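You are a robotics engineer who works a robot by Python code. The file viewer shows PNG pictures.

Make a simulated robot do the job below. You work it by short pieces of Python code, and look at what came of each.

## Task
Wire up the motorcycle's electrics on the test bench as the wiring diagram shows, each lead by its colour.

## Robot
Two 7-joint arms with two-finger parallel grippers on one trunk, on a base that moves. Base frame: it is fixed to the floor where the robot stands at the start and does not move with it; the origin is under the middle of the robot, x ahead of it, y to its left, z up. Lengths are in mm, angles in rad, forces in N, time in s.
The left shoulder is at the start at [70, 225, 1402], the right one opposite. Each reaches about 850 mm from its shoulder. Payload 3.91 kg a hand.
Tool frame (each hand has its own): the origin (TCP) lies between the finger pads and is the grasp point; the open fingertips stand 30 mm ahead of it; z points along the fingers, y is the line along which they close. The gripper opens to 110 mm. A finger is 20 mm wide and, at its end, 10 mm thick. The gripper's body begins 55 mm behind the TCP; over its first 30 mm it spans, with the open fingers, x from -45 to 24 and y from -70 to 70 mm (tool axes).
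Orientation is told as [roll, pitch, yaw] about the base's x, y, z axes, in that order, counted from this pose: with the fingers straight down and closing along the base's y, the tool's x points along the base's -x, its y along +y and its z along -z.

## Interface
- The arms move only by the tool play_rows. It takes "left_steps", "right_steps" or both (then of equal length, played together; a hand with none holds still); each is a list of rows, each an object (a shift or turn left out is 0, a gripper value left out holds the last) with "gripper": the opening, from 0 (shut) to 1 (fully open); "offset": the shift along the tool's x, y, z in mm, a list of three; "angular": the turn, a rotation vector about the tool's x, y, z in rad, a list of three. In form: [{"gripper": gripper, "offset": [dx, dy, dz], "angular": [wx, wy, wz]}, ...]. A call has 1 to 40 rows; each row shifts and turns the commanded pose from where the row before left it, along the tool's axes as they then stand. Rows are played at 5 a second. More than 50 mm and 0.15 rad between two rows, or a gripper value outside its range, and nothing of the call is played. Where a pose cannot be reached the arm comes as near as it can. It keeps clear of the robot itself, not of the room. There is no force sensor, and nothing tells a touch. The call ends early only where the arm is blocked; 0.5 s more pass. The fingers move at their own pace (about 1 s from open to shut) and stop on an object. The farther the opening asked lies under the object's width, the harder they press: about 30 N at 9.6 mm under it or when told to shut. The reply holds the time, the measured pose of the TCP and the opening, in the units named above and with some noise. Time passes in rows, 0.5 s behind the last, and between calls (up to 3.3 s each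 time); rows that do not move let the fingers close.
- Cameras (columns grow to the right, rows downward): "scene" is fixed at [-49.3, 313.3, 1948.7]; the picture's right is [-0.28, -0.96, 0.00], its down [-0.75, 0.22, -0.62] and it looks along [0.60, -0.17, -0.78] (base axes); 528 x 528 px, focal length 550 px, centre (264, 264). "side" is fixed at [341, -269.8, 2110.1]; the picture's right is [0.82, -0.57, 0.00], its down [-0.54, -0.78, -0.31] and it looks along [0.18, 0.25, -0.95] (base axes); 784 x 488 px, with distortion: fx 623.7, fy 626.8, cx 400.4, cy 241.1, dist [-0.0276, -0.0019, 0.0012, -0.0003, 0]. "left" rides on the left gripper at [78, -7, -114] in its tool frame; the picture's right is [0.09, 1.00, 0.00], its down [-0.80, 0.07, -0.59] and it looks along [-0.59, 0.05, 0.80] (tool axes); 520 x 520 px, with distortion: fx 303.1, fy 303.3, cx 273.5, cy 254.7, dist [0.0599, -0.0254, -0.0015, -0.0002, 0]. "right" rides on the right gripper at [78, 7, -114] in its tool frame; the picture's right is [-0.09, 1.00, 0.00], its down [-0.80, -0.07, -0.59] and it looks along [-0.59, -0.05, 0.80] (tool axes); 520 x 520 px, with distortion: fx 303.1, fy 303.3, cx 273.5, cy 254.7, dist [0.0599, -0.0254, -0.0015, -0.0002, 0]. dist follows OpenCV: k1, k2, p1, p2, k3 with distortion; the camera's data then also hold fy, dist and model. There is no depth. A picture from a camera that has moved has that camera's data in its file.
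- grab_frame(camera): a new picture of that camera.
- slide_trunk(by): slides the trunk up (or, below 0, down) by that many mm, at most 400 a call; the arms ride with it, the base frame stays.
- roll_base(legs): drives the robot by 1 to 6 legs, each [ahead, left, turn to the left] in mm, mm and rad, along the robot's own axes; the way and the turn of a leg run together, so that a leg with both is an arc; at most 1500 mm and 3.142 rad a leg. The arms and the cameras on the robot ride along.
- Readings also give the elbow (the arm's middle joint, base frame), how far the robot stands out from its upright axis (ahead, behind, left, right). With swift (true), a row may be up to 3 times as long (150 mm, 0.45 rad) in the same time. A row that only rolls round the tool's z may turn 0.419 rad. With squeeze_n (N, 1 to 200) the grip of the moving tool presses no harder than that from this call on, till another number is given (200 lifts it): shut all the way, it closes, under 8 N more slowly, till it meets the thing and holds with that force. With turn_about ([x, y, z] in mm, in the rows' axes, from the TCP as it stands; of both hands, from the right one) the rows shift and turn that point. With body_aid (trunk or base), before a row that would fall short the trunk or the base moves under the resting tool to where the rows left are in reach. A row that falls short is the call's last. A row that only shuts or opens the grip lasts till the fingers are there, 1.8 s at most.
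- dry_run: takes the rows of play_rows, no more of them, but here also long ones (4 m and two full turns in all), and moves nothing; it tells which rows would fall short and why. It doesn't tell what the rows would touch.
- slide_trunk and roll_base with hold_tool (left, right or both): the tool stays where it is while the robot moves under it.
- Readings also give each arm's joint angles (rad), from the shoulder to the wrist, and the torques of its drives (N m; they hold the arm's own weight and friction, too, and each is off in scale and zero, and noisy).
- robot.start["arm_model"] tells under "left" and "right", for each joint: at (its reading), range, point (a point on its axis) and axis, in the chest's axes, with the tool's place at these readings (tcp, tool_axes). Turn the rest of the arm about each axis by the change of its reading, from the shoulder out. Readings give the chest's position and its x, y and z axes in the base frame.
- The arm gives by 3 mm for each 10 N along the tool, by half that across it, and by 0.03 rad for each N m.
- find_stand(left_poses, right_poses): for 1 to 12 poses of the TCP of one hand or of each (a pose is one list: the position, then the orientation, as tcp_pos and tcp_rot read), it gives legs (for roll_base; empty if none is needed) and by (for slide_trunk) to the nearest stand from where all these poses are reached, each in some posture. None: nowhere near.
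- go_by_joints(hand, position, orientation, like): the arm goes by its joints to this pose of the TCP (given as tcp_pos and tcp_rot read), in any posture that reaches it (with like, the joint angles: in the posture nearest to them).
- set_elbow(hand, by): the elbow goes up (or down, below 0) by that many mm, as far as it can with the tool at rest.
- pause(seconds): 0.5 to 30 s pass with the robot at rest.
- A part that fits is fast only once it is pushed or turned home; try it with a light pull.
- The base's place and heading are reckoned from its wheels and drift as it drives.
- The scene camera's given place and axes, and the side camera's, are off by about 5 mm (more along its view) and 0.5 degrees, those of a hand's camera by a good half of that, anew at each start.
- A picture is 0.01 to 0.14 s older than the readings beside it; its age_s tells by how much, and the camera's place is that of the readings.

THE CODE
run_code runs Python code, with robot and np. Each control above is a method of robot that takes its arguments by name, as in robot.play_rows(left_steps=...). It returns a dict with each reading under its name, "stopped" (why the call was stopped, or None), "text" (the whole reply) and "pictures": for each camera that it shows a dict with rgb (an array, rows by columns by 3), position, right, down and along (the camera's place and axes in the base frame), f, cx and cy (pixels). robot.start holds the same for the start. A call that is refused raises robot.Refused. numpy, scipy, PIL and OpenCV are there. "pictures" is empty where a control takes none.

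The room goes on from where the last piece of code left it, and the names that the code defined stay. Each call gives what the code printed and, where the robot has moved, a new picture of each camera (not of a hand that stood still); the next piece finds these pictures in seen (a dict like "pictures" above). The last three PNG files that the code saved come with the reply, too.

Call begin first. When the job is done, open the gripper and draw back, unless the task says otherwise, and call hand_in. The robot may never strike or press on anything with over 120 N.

Request:
begin()

```text
The code runs in /workdir/runs/start0.
time_s: 0.0
left_tcp_pos: [355.7, 500.1, 1215.5]
left_tcp_rot: [0.0, 0.001, 0.001]
left_opening: 110.1
left_joint angles: [0.209, 1.993, -0.295, 1.876, -1.375, 0.374, 1.806]
left_joint torques: [6.85, 12.41, 6.85, -1.47, 0.1, -0.07, -0.18]
left_elbow: [62.7, 499.9, 1519.6]
right_tcp_pos: [439.9, -327.0, 999.7]
right_tcp_rot: [0.002, 0.002, 0.0]
right_opening: 110.0
right_joint angles: [0.808, 1.056, -1.023, 1.665, -1.459, -0.36, 2.058]
right_joint torques: [11.56, 6.26, 6.39, 2.86, -0.07, 0.03, 0.04]
right_elbow: [195.7, -478.8, 1296.0]
trunk travel left (down, up): [-897.0, 43.0]
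robot x, y, heading: [0.2, 2.2, -0.003]
stands out: [508.0, 265.0, 571.0, 552.0]
chest position: [3.5, 1.4, 1402.6]
chest axes: [[1.0, 0.0, -0.0031], [0.0, 1.0, -0.0005], [0.0031, 0.0005, 1.0]]
at 0 s; pictures: scene, right, left, side
```

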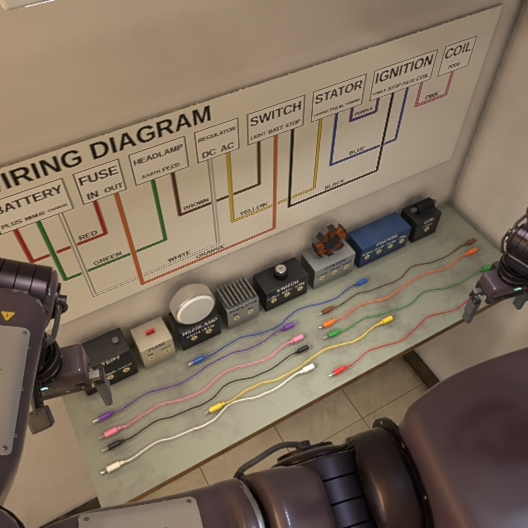

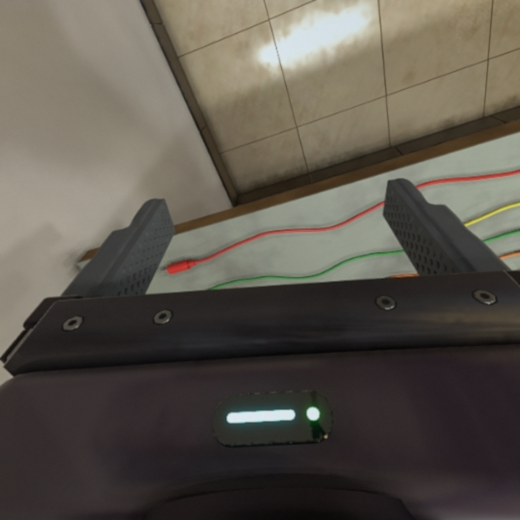

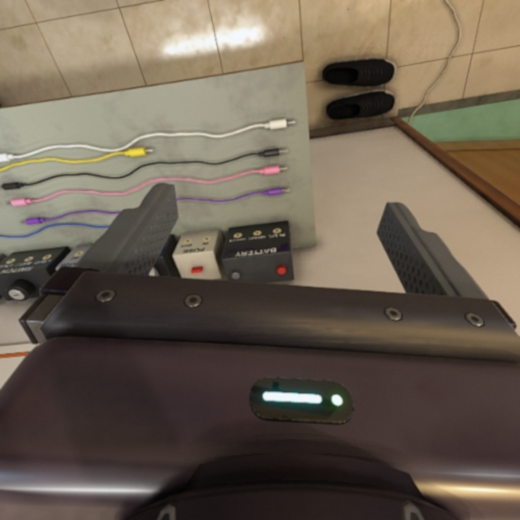

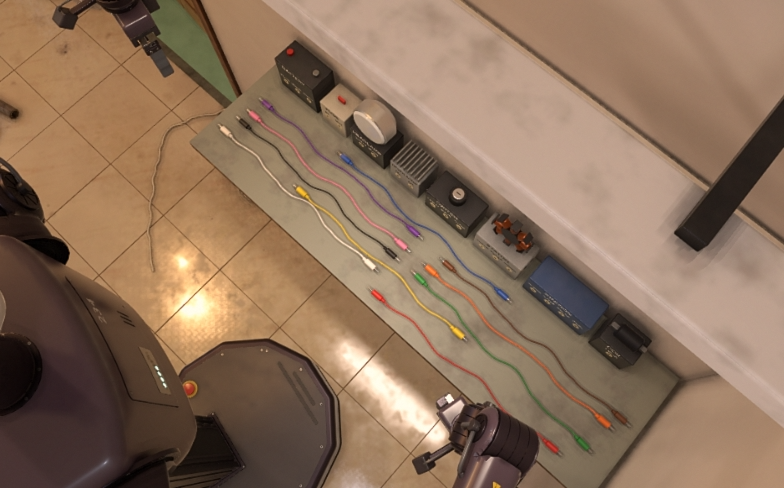

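```python
from PIL import Image
import cv2, json
S=robot.start
print([k for k in S.keys()])
for k,p in S['pictures'].items():
    print(k,{a:(b if a!='rgb' else b.shape) for a,b in p.items()})
print(S['arm_model'])
def save(img,name,box=None,scale=1):
    im=Image.fromarray(np.asarray(img).astype(np.uint8))
    if box: im=im.crop(box)
    if scale!=1: im=im.resize((int(im.width*scale),int(im.height*scale)),Image.BICUBIC)
    im.save(name)
save(S['pictures']['scene']['rgb'],'a.png',(0,90,280,340),4.5)
save(S['pictures']['scene']['rgb'],'b.png',(240,10,520,280),4.5)
save(S['pictures']['side']['rgb'],'c.png',(180,20,700,488),2.6)
```

```text
['stopped', 'text', 'time_s', 'left_tcp_pos', 'left_tcp_rot', 'left_opening', 'left_joint angles', 'left_joint torques', 'left_elbow', 'right_tcp_pos', 'right_tcp_rot', 'right_opening', 'right_joint angles', 'right_joint torques', 'right_elbow', 'trunk travel left (down, up)', 'robot x, y, heading', 'stands out', 'chest position', 'chest axes', 'pictures', 'arm_model']
scene {'position': array([ -49.3,  313.3, 1948.7]), 'right': array([-0.2793, -0.9602,  0.    ]), 'down': array([-0.7513,  0.2186, -0.6227]), 'along': array([ 0.5979, -0.1739, -0.7825]), 'f': 550.0, 'cx': 264.0, 'cy': 264.0, 'age_s': 0.12, 'rgb': (528, 528, 3)}
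right {'position': array([ 362.2, -321.8, 1112.9]), 'right': array([ 8.89e-02,  9.96e-01, -4.00e-04]), 'down': array([ 0.8015, -0.0714,  0.5937]), 'along': array([ 0.5914, -0.0531, -0.8047]), 'f': 303.1, 'cx': 273.5, 'cy': 254.7, 'fy': 303.3, 'dist': array([ 0.0599, -0.0254, -0.0015, -0.0002,  0.    ]), 'model': 'radial', 'age_s': 0.12, 'rgb': (520, 520, 3)}
left {'position': array([ 279.1,  494.2, 1330. ]), 'right': array([-8.800e-02,  9.961e-01, -1.000e-04]), 'down': array([0.8014, 0.0709, 0.5938]), 'along': array([ 0.5916,  0.0522, -0.8046]), 'f': 303.1, 'cx': 273.5, 'cy': 254.7, 'fy': 303.3, 'dist': array([ 0.0599, -0.0254, -0.0015, -0.0002,  0.    ]), 'model': 'radial', 'age_s': 0.127, 'rgb': (520, 520, 3)}
side {'position': array([ 341. , -269.8, 2110.1]), 'right': array([ 0.8217, -0.5699,  0.    ]), 'down': array([-0.542 , -0.7816, -0.3087]), 'along': array([ 0.1759,  0.2537, -0.9512]), 'f': 623.7, 'cx': 400.4, 'cy': 241.1, 'fy': 626.8, 'dist': array([-0.0276, -0.0019,  0.0012, -0.0003,  0.    ]), 'model': 'radial', 'age_s': 0.122, 'rgb': (488, 784, 3)}
{'left': {'at': [0.20857, 1.99369, -0.29496, 1.87588, -1.37532, 0.37298, 1.80642], 'range': [[-1.15192, 2.96706], [-0.40143, 2.56563], [-2.56563, 2.56563], [0.03491, 2.51327], [-1.46608, 1.46608], [-2.00713, 2.00713], [-3.00197, 3.00197]], 'point': [[65.7, 154.3, 0.5], [65.7, 224.3, 0.5], [57.9, 306.3, 36.7], [59.7, 500.2, 119.9], [340.8, 472.7, 77.0], [347.5, 499.3, 7.2], [347.8, 499.3, -47.8]], 'axis': [[0.0, -1.0, -0.0005], [0.9777, -0.0001, 0.2101], [0.0862, -0.9117, -0.4017], [-0.101, 0.3931, -0.9139], [-0.2155, -0.9055, -0.3657], [-0.9724, 0.2333, -0.0047], [-0.0049, -0.0003, 1.0]], 'slides': [False, False, False, False, False, False, False], 'tcp': [348.4, 499.3, -182.8], 'tool_axes': [[-1.0, -0.0001, -0.0049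], [-0.0001, 1.0, 0.0003], [0.0049, 0.0003, -1.0]]}, 'right': {'at': [0.80826, 1.05592, -1.02206, 1.66452, -1.45822, -0.35989, 2.05757], 'range': [[-1.15192, 2.96706], [-0.40143, 2.56563], [-2.56563, 2.56563], [0.03491, 2.51327], [-1.46608, 1.46608], [-2.00713, 2.00713], [-3.00197, 3.00197]], 'point': [[65.7, -155.7, 0.3], [65.7, -225.7, 0.3], [97.8, -304.0, -30.3], [190.8, -478.4, -104.2], [444.8, -352.4, -139.9], [432.7, -329.1, -210.1], [433.0, -329.0, -265.1]], 'axis': [[0.0, -1.0, -0.0005], [-0.6886, 0.0004, -0.7252], [0.3571, -0.8702, -0.3396], [0.2583, -0.2573, 0.9312], [0.4396, -0.827, -0.3505], [0.8838, 0.4678, 0.0047], [0.005, 0.0006, -1.0]], 'slides': [False, False, False, False, False, False, False], 'tcp': [433.7, -328.9, -400.1], 'tool_axes': [[-1.0, 0.0, -0.005], [0.0, 1.0, 0.0006], [0.005, 0.0006, -1.0]]}}
at 0 s; pictures: a.png, b.png, c.png
```

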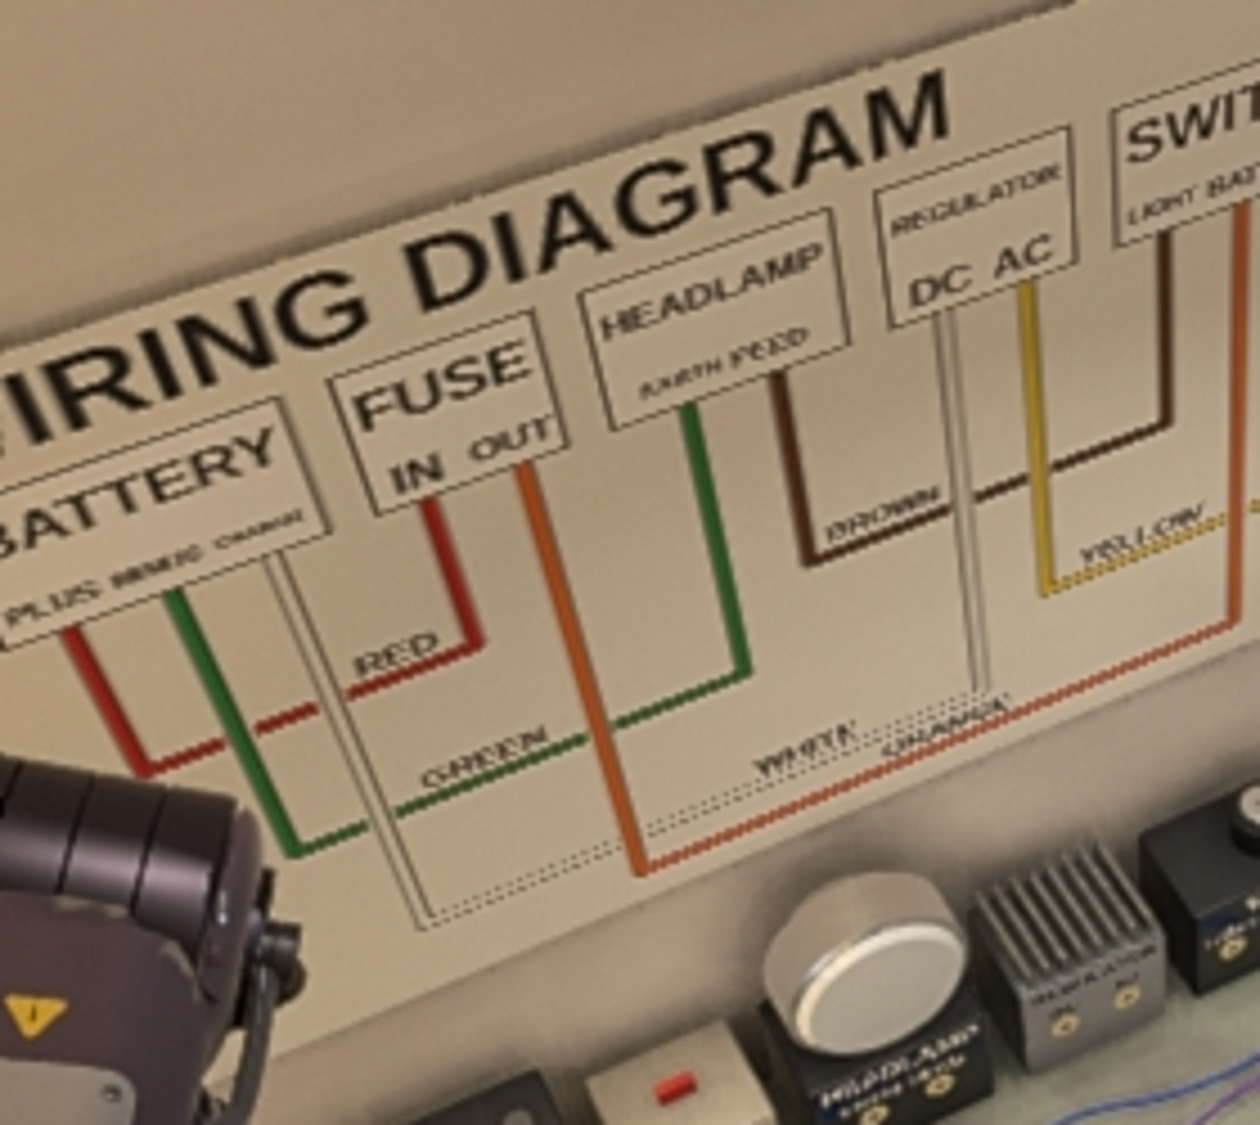

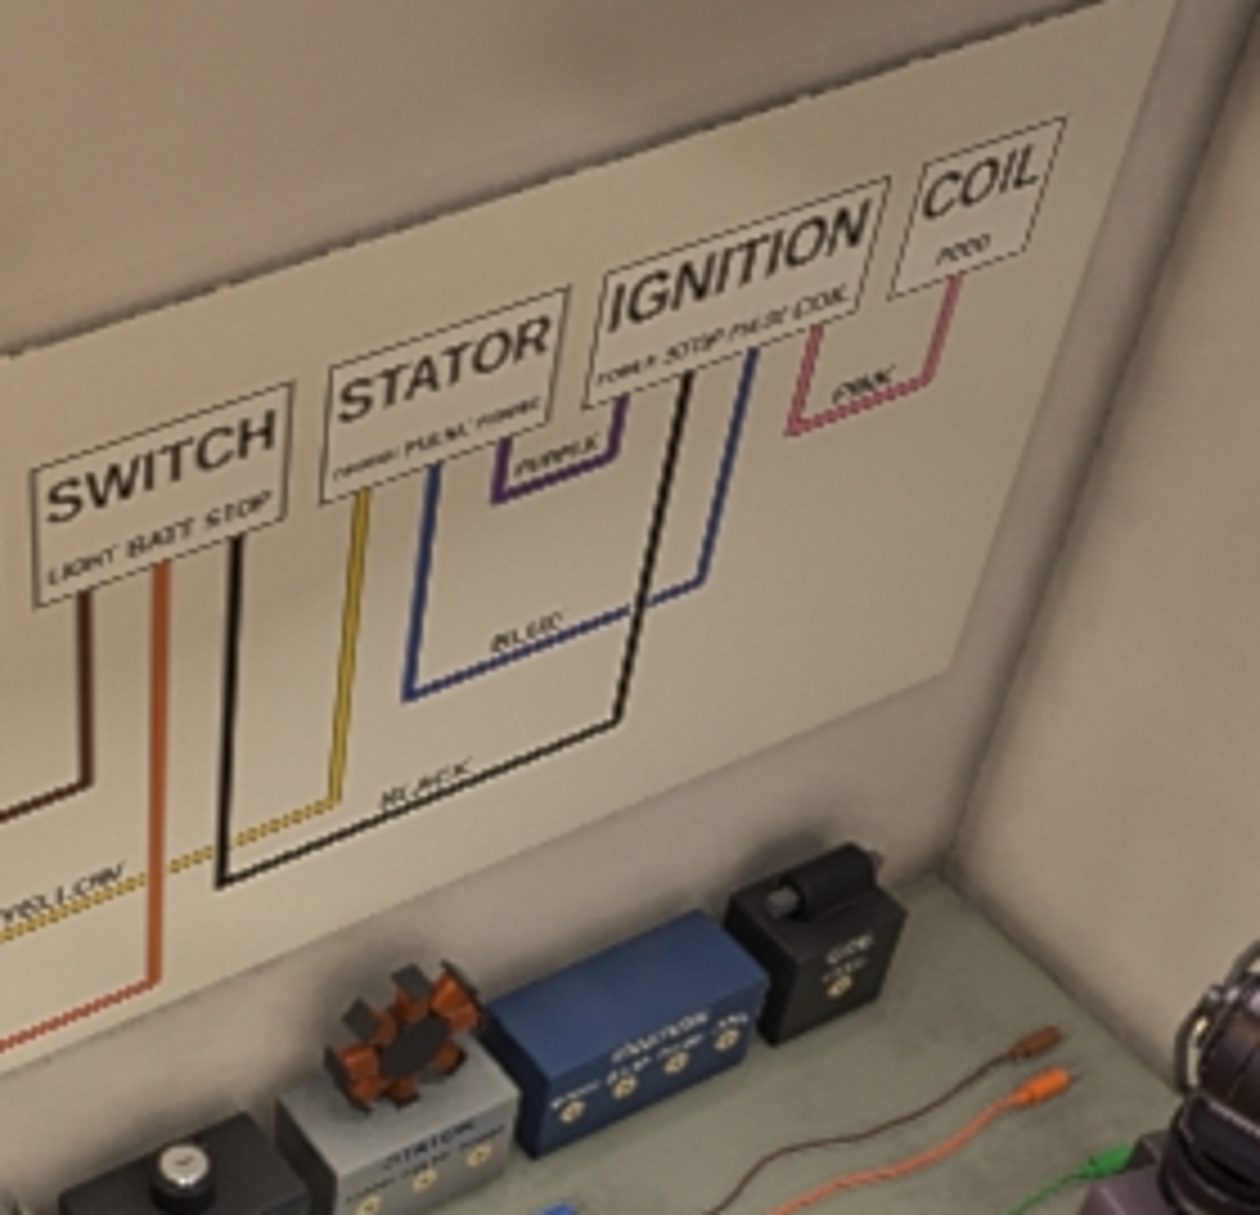

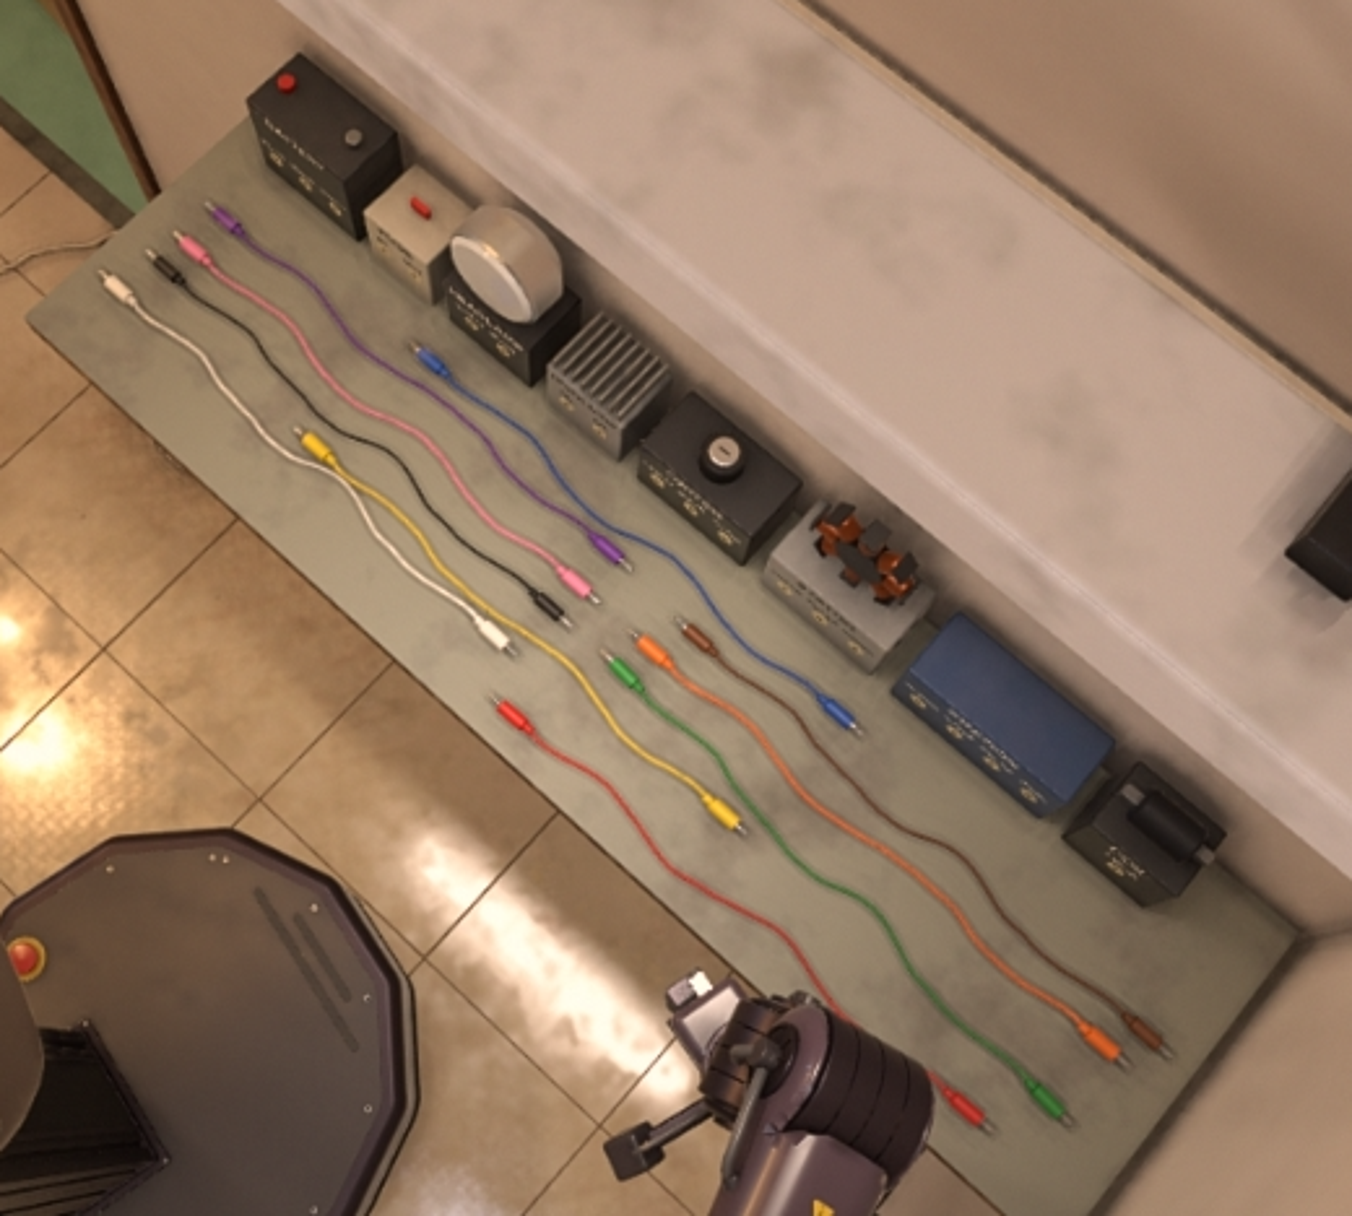

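```python
import time
from scipy.spatial.transform import Rotation as Rot
np.set_printoptions(precision=2,suppress=True,linewidth=160)
def Kof(p):
    return np.array([[p['f'],0,p['cx']],[0,p.get('fy',p['f']),p['cy']],[0,0,1.]]), np.array(p.get('dist',np.zeros(5)),float)
def Rof(p):
    R=np.array([p['right'],p['down'],p['along']],float)
    u,s,vt=np.linalg.svd(R); return u@vt
def ray(p,uv):
    K,d=Kof(p)
    n=cv2.undistortPoints(np.array(uv,float).reshape(-1,1,2),K,d).reshape(-1,2)
    v=np.c_[n,np.ones(len(n))]@Rof(p)
    v/=np.linalg.norm(v,axis=1)[:,None]
    return v[0] if np.ndim(uv)==1 else v
def proj(p,X):
    K,d=Kof(p); X=np.array(X,float)
    c=(X.reshape(-1,3)-p['position'])@Rof(p).T
    uv,_=cv2.projectPoints(c,np.zeros(3),np.zeros(3),K,d)
    uv=uv.reshape(-1,2)
    return uv[0] if X.ndim==1 else uv
def tri(obs):
    A=np.zeros((3,3));b=np.zeros(3)
    for p,uv in obs:
        v=ray(p,uv);M=np.eye(3)-np.outer(v,v);A+=M;b+=M@p['position']
    X=np.linalg.solve(A,b)
    return X,[np.round(proj(p,X)-np.array(uv),1).tolist() for p,uv in obs]
def onz(p,uv,z):
    v=ray(p,uv);return p['position']+v*(z-p['position'][2])/v[2]
P=S['pictures']; sc=P['scene'];sd=P['side']
def c2s(x,y): return (180+x/2.6-0.5,20+y/2.6-0.5)
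pts={'whiteL':((114,466),c2s(117,289)),'whiteR':((307,369),c2s(495,635)),'redL':((339,370),c2s(512,713)),'blueL':((198,360),c2s(430,360)),'blueR':((361,283),c2s(839,714)),'orangeR':((471,251),c2s(1101,1043)),
'cornerFL':((102,508),c2s(27,318)),'coilsock':((240+838/4.5-.5,10+985/4.5-.5),c2s(1115,868)),'ign1':((240+572/4.5-.5,10+1110/4.5-.5),c2s(917,697)),'ign4':((240+727/4.5-.5,10+1038/4.5-.5),c2s(1031,793)),
'regDC':((1064/4.5-.5,90+1025/4.5-.5),c2s(566,403)),'regAC':((1127/4.5-.5,90+996/4.5-.5),c2s(600,430)),'key':((240+183/4.5-.5,10+1165/4.5-.5),c2s(723,452)),'cornerBR':((240+940/4.5,10+870/4.5),c2s(1298,935))}
for k,(a,b) in pts.items(): print(k,*tri([(sc,a),(sd,b)]))
save(P['left']['rgb'],'a.png',(0,50,330,300),4)
save(P['right']['rgb'],'b.png',(60,150,300,310),5)
```

```text
whiteL [390.25 501.11 850.32] [[-3.0, -2.7], [-0.9, 3.5]]
whiteR [489.45  61.13 838.  ] [[-2.2, -1.8], [-0.9, 2.8]]
redL [462.69  -3.18 849.14] [[-2.6, -2.1], [-1.2, 3.3]]
blueL [577.77 292.13 844.59] [[-2.5, -2.3], [-0.9, 3.4]]
blueR [ 681.43 -149.83  833.13] [[-1.8, -1.4], [-0.8, 2.6]]
orangeR [ 689.06 -463.18  843.23] [[-1.2, -0.8], [-0.5, 1.8]]
cornerFL [315.86 530.5  842.39] [[-1.2, -1.1], [-0.4, 1.4]]
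coilsock [ 772.47 -367.04  872.8 ] [[-1.2, -0.8], [-0.6, 1.8]]
ign1 [ 728.29 -178.12  875.69] [[-1.8, -1.5], [-0.9, 2.8]]
ign4 [ 755.44 -287.04  871.55] [[-1.6, -1.2], [-0.8, 2.5]]
regDC [645.27 183.86 872.35] [[-1.9, -1.7], [-0.7, 2.6]]
regAC [654.4  147.96 871.59] [[-2.0, -1.8], [-0.8, 2.9]]
key [707.64  57.57 934.4 ] [[-1.6, -1.4], [-0.7, 2.4]]
cornerBR [ 864.28 -490.57  843.95] [[-1.6, -1.1], [-0.8, 2.6]]
at 0 s; pictures: a.png, b.png
```

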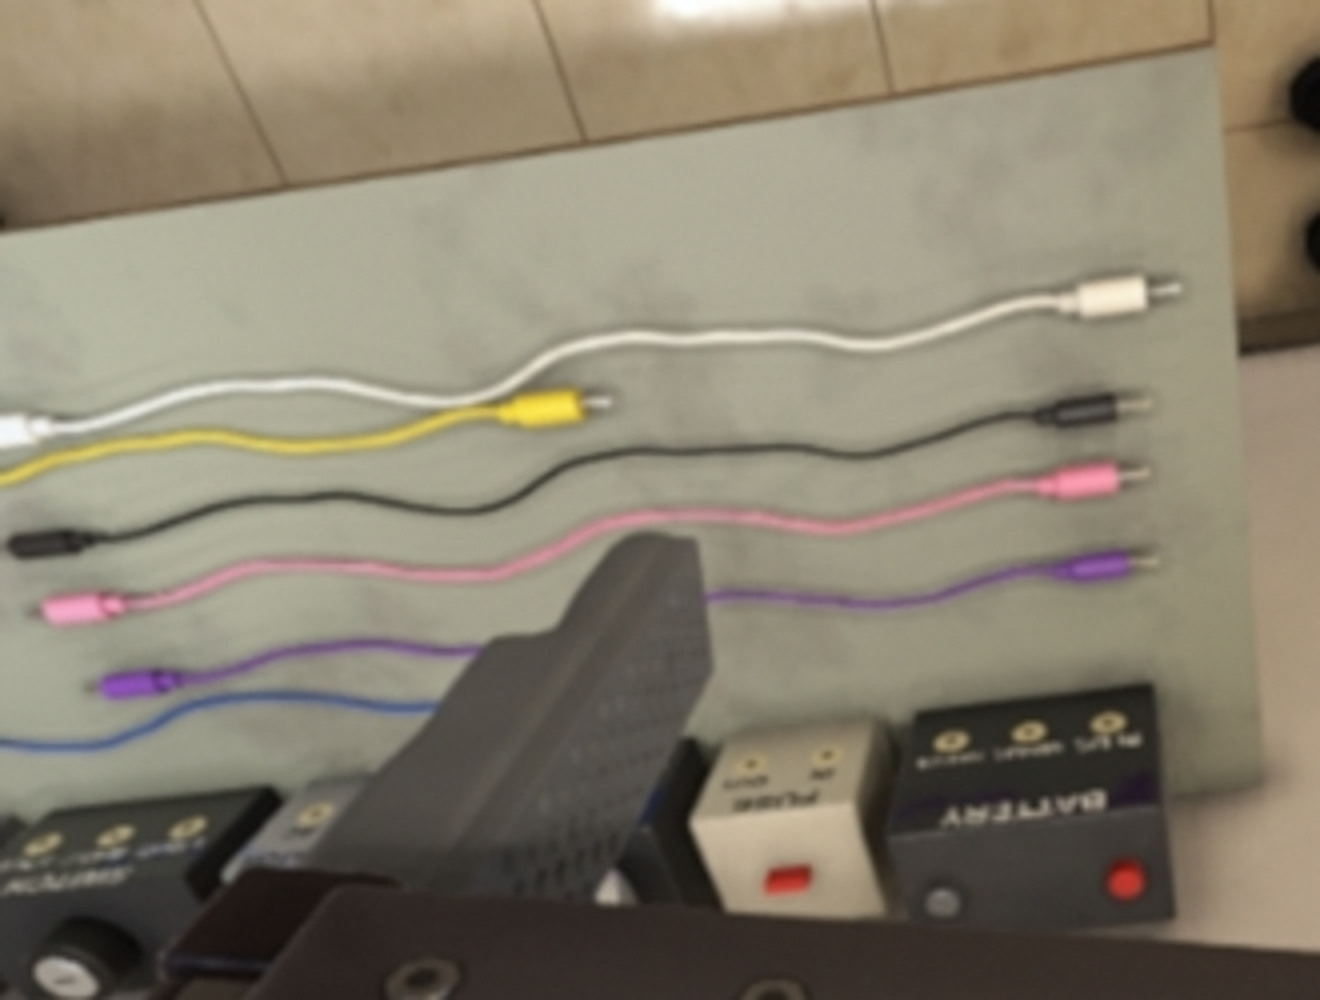

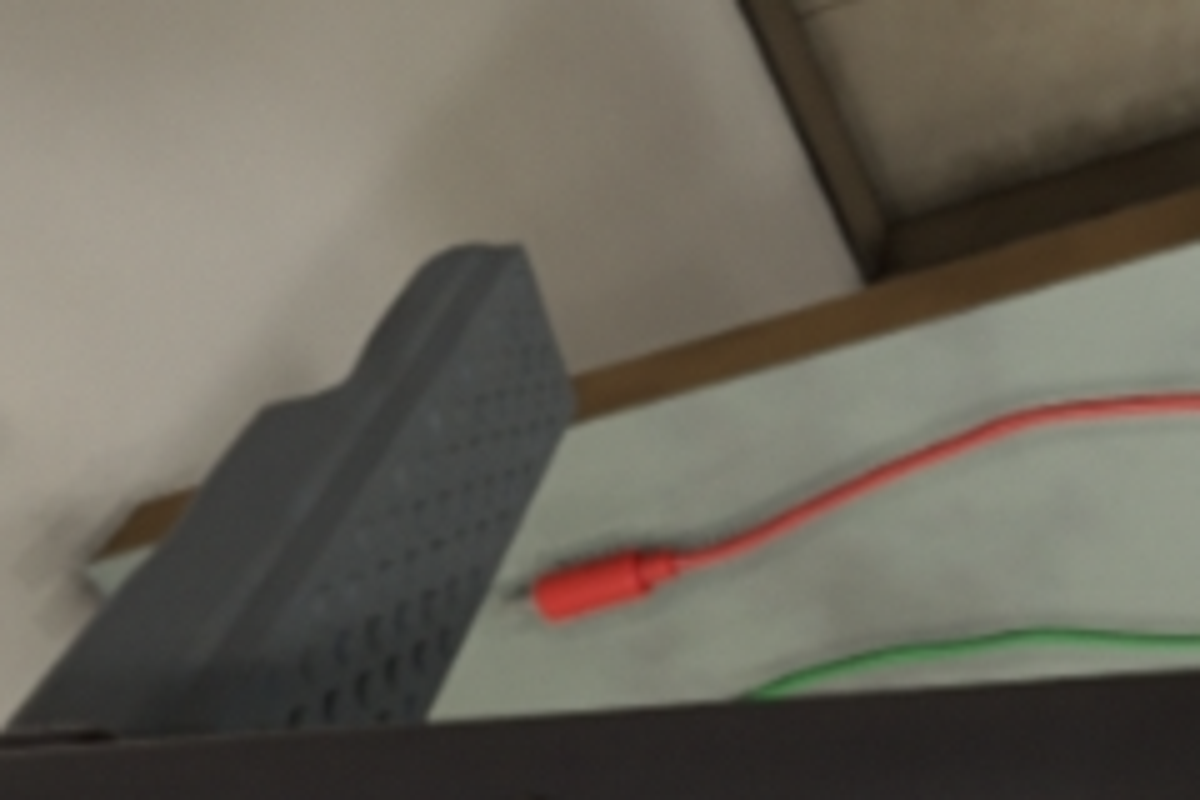

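```python
from scipy.optimize import least_squares
R0=np.diag([-1.,1,-1])
def rpy2R(r): return Rot.from_euler('xyz',r).as_matrix()@R0
def R2rpy(R): return Rot.from_matrix(R@R0.T).as_euler('xyz')
def Rz(a): return Rot.from_rotvec([0,0,a]).as_matrix()
def Ry(a): return Rot.from_rotvec([0,a,0]).as_matrix()
def Rx(a): return Rot.from_rotvec([a,0,0]).as_matrix()
AM=S['arm_model']
def fk(h,q):
    m=AM[h];R=np.eye(3);t=np.zeros(3);pts=[];axs=[]
    for i in range(7):
        a=np.array(m['axis'][i]);a=a/np.linalg.norm(a);p=np.array(m['point'][i])
        pts.append(R@p+t);axs.append(R@a)
        Ri=cv2.Rodrigues(a*(q[i]-m['at'][i]))[0]
        t=R@(p-Ri@p)+t;R=R@Ri
    return R@np.array(m['tcp'])+t, R@np.array(m['tool_axes']).T, np.array(pts), np.array(axs)
for h in ('left','right'):
    p,R,pts_,ax=fk(h,S[h+'_joint angles']);print(p+S['chest position'],R2rpy(R)); 
    p,R,pts_,ax=fk(h,np.zeros(7));print(p,R,pts_,ax)
# top view
th=0.235
def topview(p,z=845,th=0.235,ur=(520,-720),vr=(800,380),s=1.2):
    us=np.arange(ur[0],ur[1],-1/s);vs=np.arange(vr[0],vr[1],-1/s)
    U,V=np.meshgrid(us,vs)
    X=np.c_[V.ravel(),U.ravel(),np.full(U.size,z)]@Rz(th).T
    uv=proj(p,X).astype(np.float32).reshape(U.shape+(2,))
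    im=cv2.remap(p['rgb'],uv[...,0],uv[...,1],cv2.INTER_CUBIC)
    for u in range(-700,520,100):
        x=int((ur[0]-u)*s);cv2.line(im,(x,0),(x,8),(255,255,0),1);cv2.putText(im,str(u),(x-15,22),0,0.4,(255,255,0),1)
    for v in range(400,800,50):
        y=int((vr[0]-v)*s);cv2.line(im,(0,y),(8,y),(255,255,0),1);cv2.putText(im,str(v),(10,y+4),0,0.4,(255,255,0),1)
    return im
save(np.vstack([topview(sd),topview(sc)]),'a.png')
```

```text
[ 352.03  500.3  1219.71] [-0.   -0.01 -0.  ]
[  68.35  224.74 -849.49] [[-1.  0.  0.]
 [ 0.  1.  0.]
 [-0.  0. -1.]] [[  65.7   154.3     0.5 ]
 [  65.69  224.3     0.5 ]
 [  65.94  224.42  -89.47]
 [  86.69  224.51 -299.45]
 [  67.59  224.65 -584.5 ]
 [  67.82  224.66 -659.49]
 [  68.    224.72 -714.49]] [[ 0. -1. -0.]
 [ 1.  0.  0.]
 [-0. -0.  1.]
 [-0. -1. -0.]
 [ 1. -0.  0.]
 [-0. -1. -0.]
 [-0. -0.  1.]]
[ 436.6  -327.53 1002.19] [-0. -0.  0.]
[  68.35 -225.22 -849.78] [[-1.  0.  0.]
 [ 0.  1.  0.]
 [-0.  0. -1.]] [[  65.7  -155.7     0.3 ]
 [  65.73 -225.7     0.29]
 [  65.94 -225.64  -89.7 ]
 [  86.58 -225.63 -299.7 ]
 [  67.49 -225.44 -584.83]
 [  67.7  -225.28 -659.78]
 [  67.91 -225.31 -714.78]] [[ 0. -1. -0.]
 [-1.  0. -0.]
 [ 0.  0. -1.]
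 [ 0. -1. -0.]
 [-1.  0. -0.]
 [-0. -1. -0.]
 [ 0.  0. -1.]]
at 0 s; pictures: a.png
```

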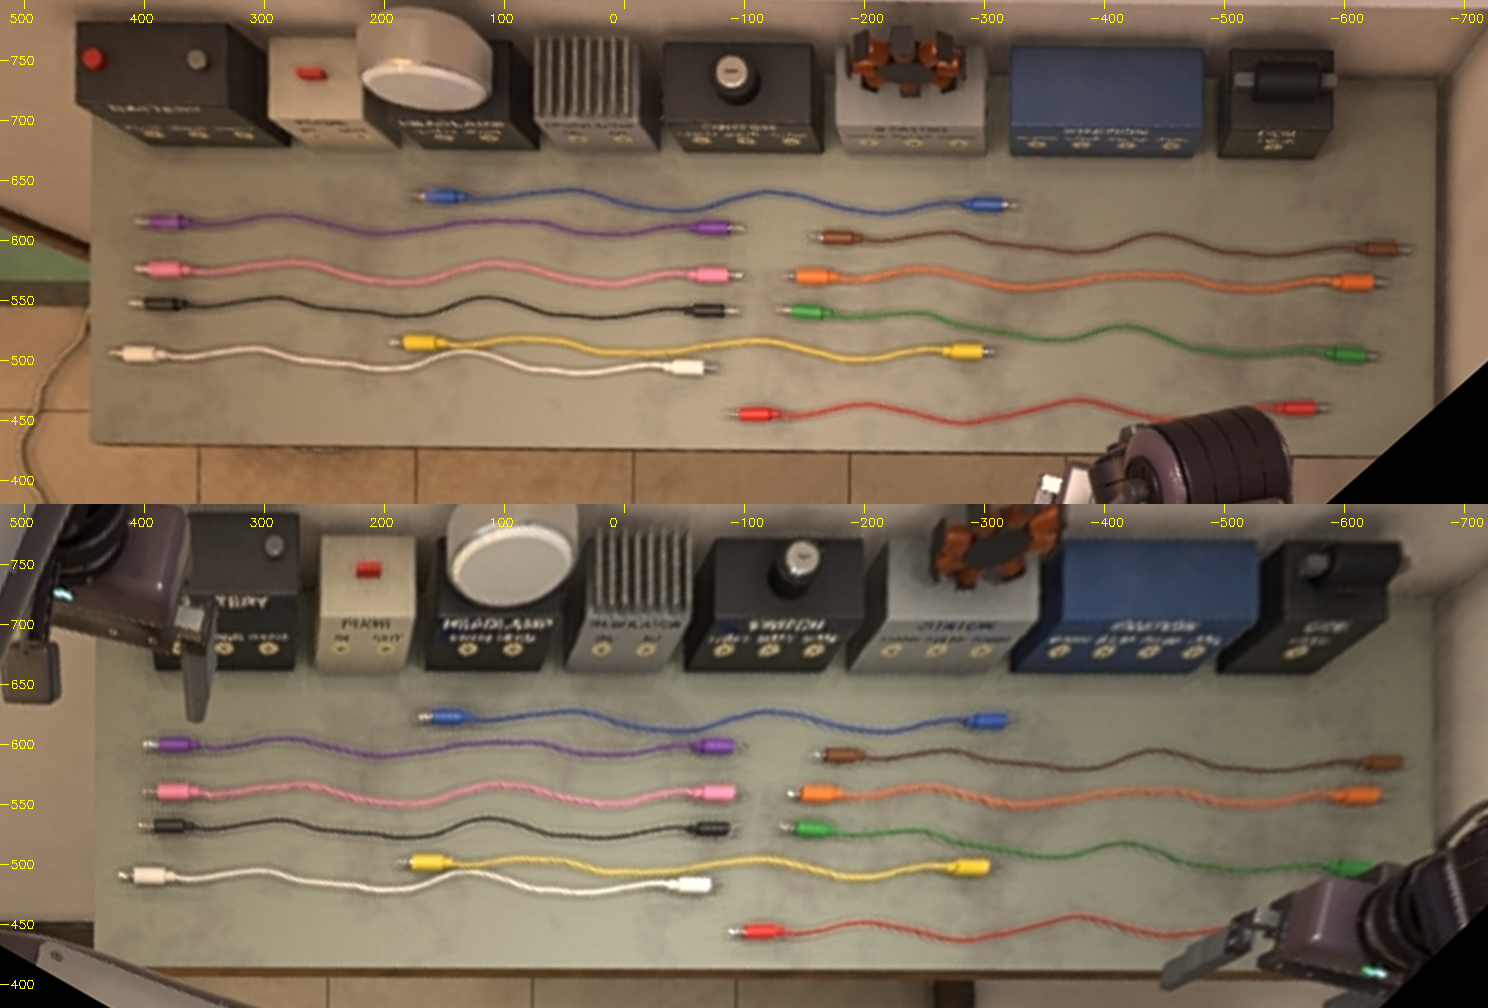

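```python
r=robot.roll_base(legs=[[0,0,0.234]])
print(r['text'])
```

```text
time_s: 1.4
left_tcp_pos: [228.5, 568.6, 1217.1]
left_tcp_rot: [0.001, 0.003, 0.239]
left_opening: 110.1
left_joint angles: [0.204, 1.993, -0.291, 1.874, -1.377, 0.374, 1.806]
left_joint torques: [7.78, 12.53, 6.6, -1.29, 0.04, -0.02, -0.16]
left_elbow: [-52.1, 501.1, 1522.2]
right_tcp_pos: [504.8, -216.5, 999.1]
right_tcp_rot: [0.0, 0.003, 0.237]
right_opening: 110.0
right_joint angles: [0.81, 1.054, -1.023, 1.663, -1.461, -0.36, 2.058]
right_joint torques: [11.04, 6.54, 6.9, 3.25, 0.04, 0.05, 0.07]
right_elbow: [302.6, -422.4, 1296.6]
trunk travel left (down, up): [-897.0, 43.0]
robot x, y, heading: [-0.6, 2.0, 0.231]
stands out: [509.0, 265.0, 569.0, 553.0]
chest position: [3.9, 1.2, 1402.6]
chest axes: [[0.9721, 0.2344, -0.0034], [-0.2344, 0.9721, 0.0004], [0.0034, 0.0004, 1.0]]
at 1 s; pictures: scene, right, left, side
```

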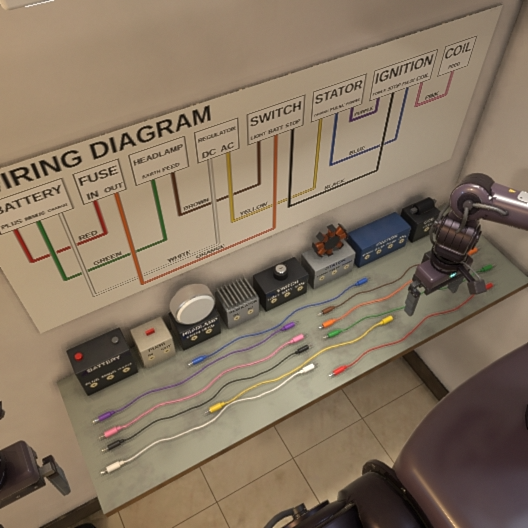

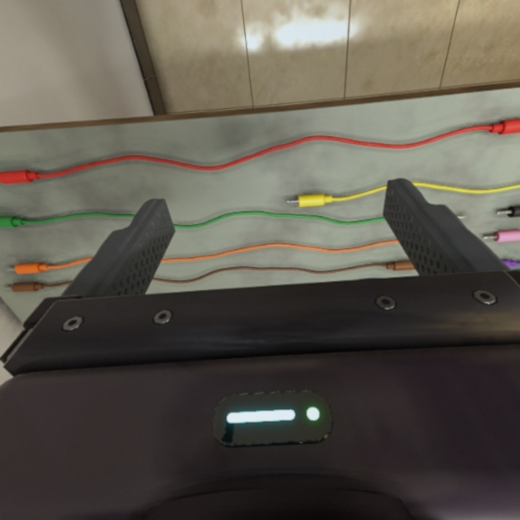

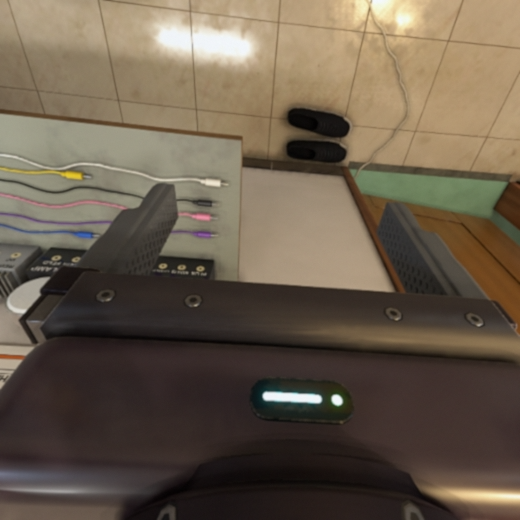

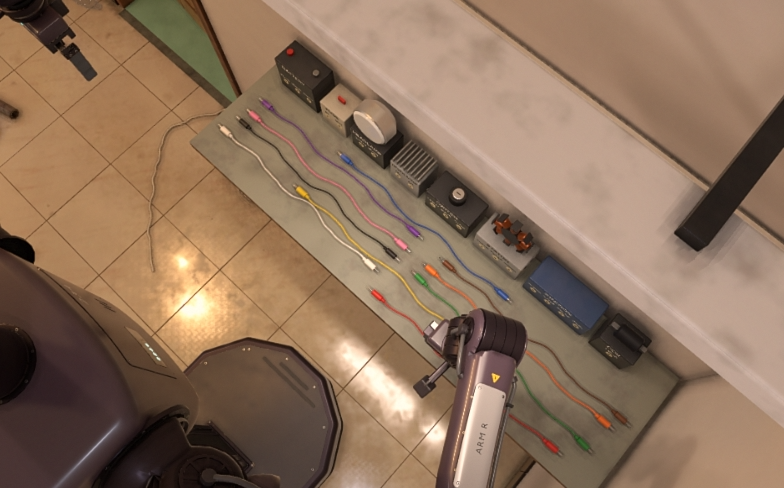

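```python
B={'th':0.232,'t':np.zeros(3)}
def b2w(p): return np.array(p,float)@Rz(B['th']).T+B['t']
def w2b(p): return (np.array(p,float)-B['t'])@Rz(B['th'])
def ori(yaw=0,tilt=0,roll=0):
    # degrees, bench frame; roll about the horizontal forward axis
    return Rz(np.radians(yaw))@Rx(np.radians(roll))@Ry(-np.radians(tilt))@R0
last=r
def upd(r):
    global last
    last=r
    if r.get('stopped'): print('STOPPED:',r['stopped'])
    return r
def pose(h,r=None):
    r=r or last
    return w2b(r[h+'_tcp_pos']), Rz(-B['th'])@rpy2R(r[h+'_tcp_rot'])
def ytr(R):
    M=R@R0.T
    a=Rot.from_matrix(M).as_euler('ZXY',degrees=True)
    return np.array([a[0],-a[2],a[1]])
def status(r=None):
    r=r or last
    for h in ('left','right'):
        p,R=pose(h,r);print(h,p,'yaw/tilt/roll',ytr(R),'open',r[h+'_opening'],'elbow',w2b(r[h+'_elbow']),'q',np.array(r[h+'_joint angles']))
    x,y,hd=r['robot x, y, heading'];print('base',w2b([x,y,0])[:2],round(hd-B['th'],3),'chest z',r['chest position'][2],'t',r['time_s'])
CMD={h:pose(h) for h in ('left','right')}
def resync(hs=('left','right')):
    for h in hs: CMD[h]=pose(h)
def nsteps(a,b,step,ang):
    d=np.linalg.norm(b[0]-a[0]);w=np.linalg.norm(Rot.from_matrix(a[1].T@b[1]).as_rotvec())
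    return max(1,int(np.ceil(max(d/step,w/ang)-1e-9)))
def interp(a,b,n):
    w=Rot.from_matrix(a[1].T@b[1]).as_rotvec()
    return [(a[0]+(b[0]-a[0])*k/n, a[1]@Rot.from_rotvec(w*k/n).as_matrix()) for k in range(1,n+1)]
def torows(start,poses,grip=None):
    rows=[];p,R=start
    for p2,R2 in poses:
        row={'offset':(R.T@(p2-p)).tolist(),'angular':Rot.from_matrix(R.T@R2).as_rotvec().tolist()}
        if grip is not None: row['gripper']=float(np.clip(grip/110,0,1))
        rows.append(row);p,R=p2,R2
    return rows
def plan(L,Rr,step,ang):
    tg={h:t for h,t in (('left',L),('right',Rr)) if t is not None}
    tg={h:(t if isinstance(t,list) else [t]) for h,t in tg.items()}
    m=max(len(t) for t in tg.values())
    cur={h:CMD[h] for h in tg};out={h:[] for h in tg}
    for i in range(m):
        nx={}
        for h,t in tg.items():
            w=t[min(i,len(t)-1)]
            nx[h]=(np.array(w[0],float) if w[0] is not None else cur[h][0], w[1] if w[1] is not None else cur[h][1])
        n=max(nsteps(cur[h],nx[h],step,ang) for h in tg)
        for h in tg: out[h]+=interp(cur[h],nx[h],n);cur[h]=nx[h]
    return out
class Stop(Exception): pass
def move(L=None,Rr=None,step=30,ang=0.12,gl=None,gr=None,hold=0,check=True,**kw):
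    out=plan(L,Rr,step,ang);g={'left':gl,'right':gr}
    for h in out: out[h]+= [out[h][-1]]*hold
    n=len(next(iter(out.values())))
    for i in range(0,n,40):
        args={h+'_steps':torows(CMD[h],out[h][i:i+40],g[h]) for h in out}
        r=upd(robot.play_rows(**args,**kw))
        for h in out: CMD[h]=out[h][i:i+40][-1]
        bad=bool(r.get('stopped'))
        for h in out:
            p,R=pose(h);e=np.linalg.norm(p-CMD[h][0]);ea=np.linalg.norm(Rot.from_matrix(R.T@CMD[h][1]).as_rotvec())
            if e>6 or ea>0.05: print('off',h,p-CMD[h][0],ea);bad=True
        if bad and check:
            print(r['text']);resync(out.keys());raise Stop()
    return r
def mv(h,t,g=None,**kw):
    return move(L=t,gl=g,**kw) if h=='left' else move(Rr=t,gr=g,**kw)
def dry(L=None,Rr=None):
    out=plan(L,Rr,100,0.3)
    r=robot.dry_run(**{h+'_steps':torows(CMD[h],out[h]) for h in out});print(r['text']);return r
status()
dry(L=([480,300,1010],ori(0,25)),Rr=([480,-330,1010],ori(0,25)))
g=robot.grab_frame(camera='left');print(g.keys(),g['text'])
```

```text
left [ 353.11  500.83 1217.1 ] yaw/tilt/roll [ 0.4  -0.17  0.06] open 110.1 elbow [  64.51  499.65 1522.2 ] q [ 0.2   1.99 -0.29  1.87 -1.38  0.37  1.81]
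right [ 441.5  -326.77  999.1 ] yaw/tilt/roll [ 0.29 -0.17 -0.  ] open 110.0 elbow [ 197.37 -480.66 1296.6 ] q [ 0.81  1.05 -1.02  1.66 -1.46 -0.36  2.06]
base [-0.12  2.08] -0.001 chest z 1402.6 t 1.4
every row is in reach
dict_keys(['stopped', 'text', 'taken', 'pictures']) taken
at 1 s; pictures: scene, side
```

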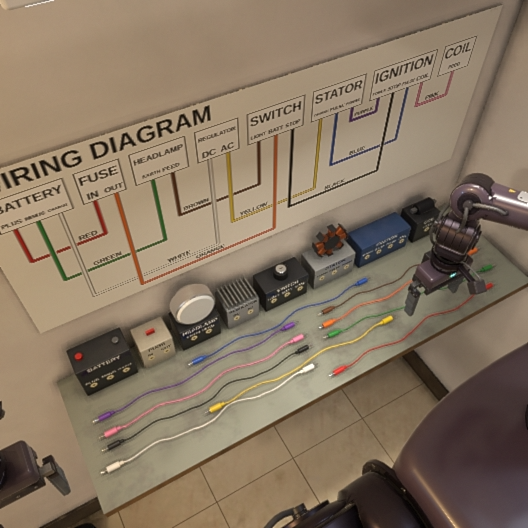

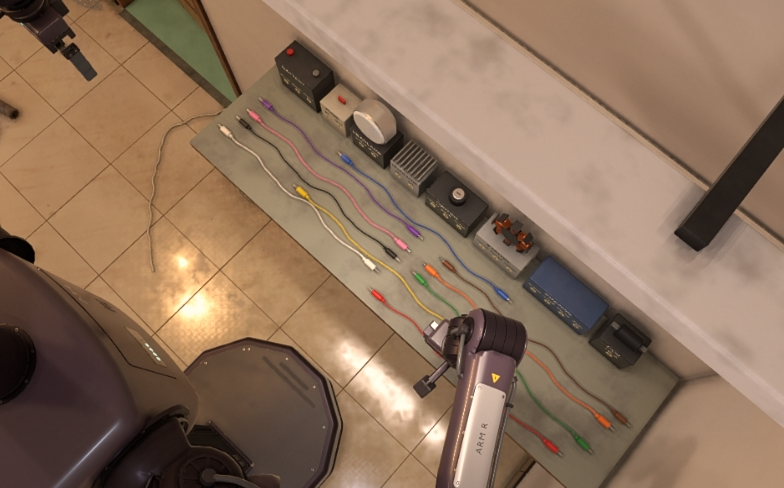

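```python
def tob(p):
    q=dict(p);Rb=Rz(-B['th'])
    q['position']=w2b(p['position'])
    for k in ('right','down','along'): q[k]=Rb@np.array(p[k])
    return q
def snap(c,n=1):
    ps=[robot.grab_frame(camera=c)['pictures'][c] for i in range(n)]
    q=dict(ps[0])
    if n>1:
        q['rgb']=np.clip(np.mean([p['rgb'].astype(float) for p in ps],0)+0.5,0,255).astype(np.uint8)
        for k in ('position','right','down','along'): q[k]=np.mean([p[k] for p in ps],0)
    q=tob(q);q['cam']=c
    if c in CMD: q['cmd']=CMD[c]; q['spread']=np.std([p['position'] for p in ps],0)
    return q
move(L=([540,300,960],ori(0,25)),Rr=([540,-330,960],ori(0,25)))
status()
a=snap('left',3);b=snap('right',3)
print(a['spread'],b['spread'])
V=[a,b]
save(np.vstack([a['rgb'][:300][::-1,::-1],b['rgb'][:300][::-1,::-1]]),'a.png',scale=2.5)
```

```text
off left [-17.89  17.15  25.4 ] 0.042365447823096536
off right [-7.79 -2.06  2.9 ] 0.03260785929801564
time_s: 4.3
left_tcp_pos: [435.2, 428.7, 985.4]
left_tcp_rot: [-0.001, -0.394, 0.231]
left_opening: 110.1
left_joint angles: [-1.154, 2.552, 0.199, 1.754, -0.208, -0.161, 2.585]
left_joint torques: [15.95, 2.17, 3.18, -1.06, 0.51, -0.33, -0.29]
left_elbow: [206.9, 450.8, 1486.9]
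left hand out of reach, approached as far as the arm can: row 12 (row 12: joint 1, 2 at its end (1 is at the shoulder); short by 8.0 mm and 0.0 rad)
right_tcp_pos: [594.3, -200.8, 962.9]
right_tcp_rot: [0.003, -0.404, 0.234]
right_opening: 110.0
right_joint angles: [0.733, 1.075, -1.112, 1.604, -0.838, -0.489, 1.772]
right_joint torques: [10.63, 7.29, 6.67, 3.32, 0.74, -0.07, 0.1]
right_elbow: [291.0, -419.5, 1289.7]
left joints allow a turn about the tool's z of: [5.585, -0.349]
right joints allow a turn about the tool's z of: [3.665, -5.061]
trunk travel left (down, up): [-897.0, 43.0]
robot x, y, heading: [-0.6, 2.0, 0.231]
stands out: [551.0, 265.0, 461.0, 555.0]
chest position: [7.3, -0.4, 1402.9]
chest axes: [[0.9721, 0.2345, -0.0047], [-0.2345, 0.9721, 0.0014], [0.0049, -0.0003, 1.0]]
Traceback (most recent call last):
  File "code6", line 16, in <module>
    move(L=([540,300,960],ori(0,25)),Rr=([540,-330,960],ori(0,25)))
    ~~~~^^^^^^^^^^^^^^^^^^^^^^^^^^^^^^^^^^^^^^^^^^^^^^^^^^^^^^^^^^^
  File "code5", line 69, in move
    print(r['text']);resync(out.keys());raise Stop()
                                        ^^^^^^^^^^^^
Stop
at 4 s; pictures: scene, right, left, side
```

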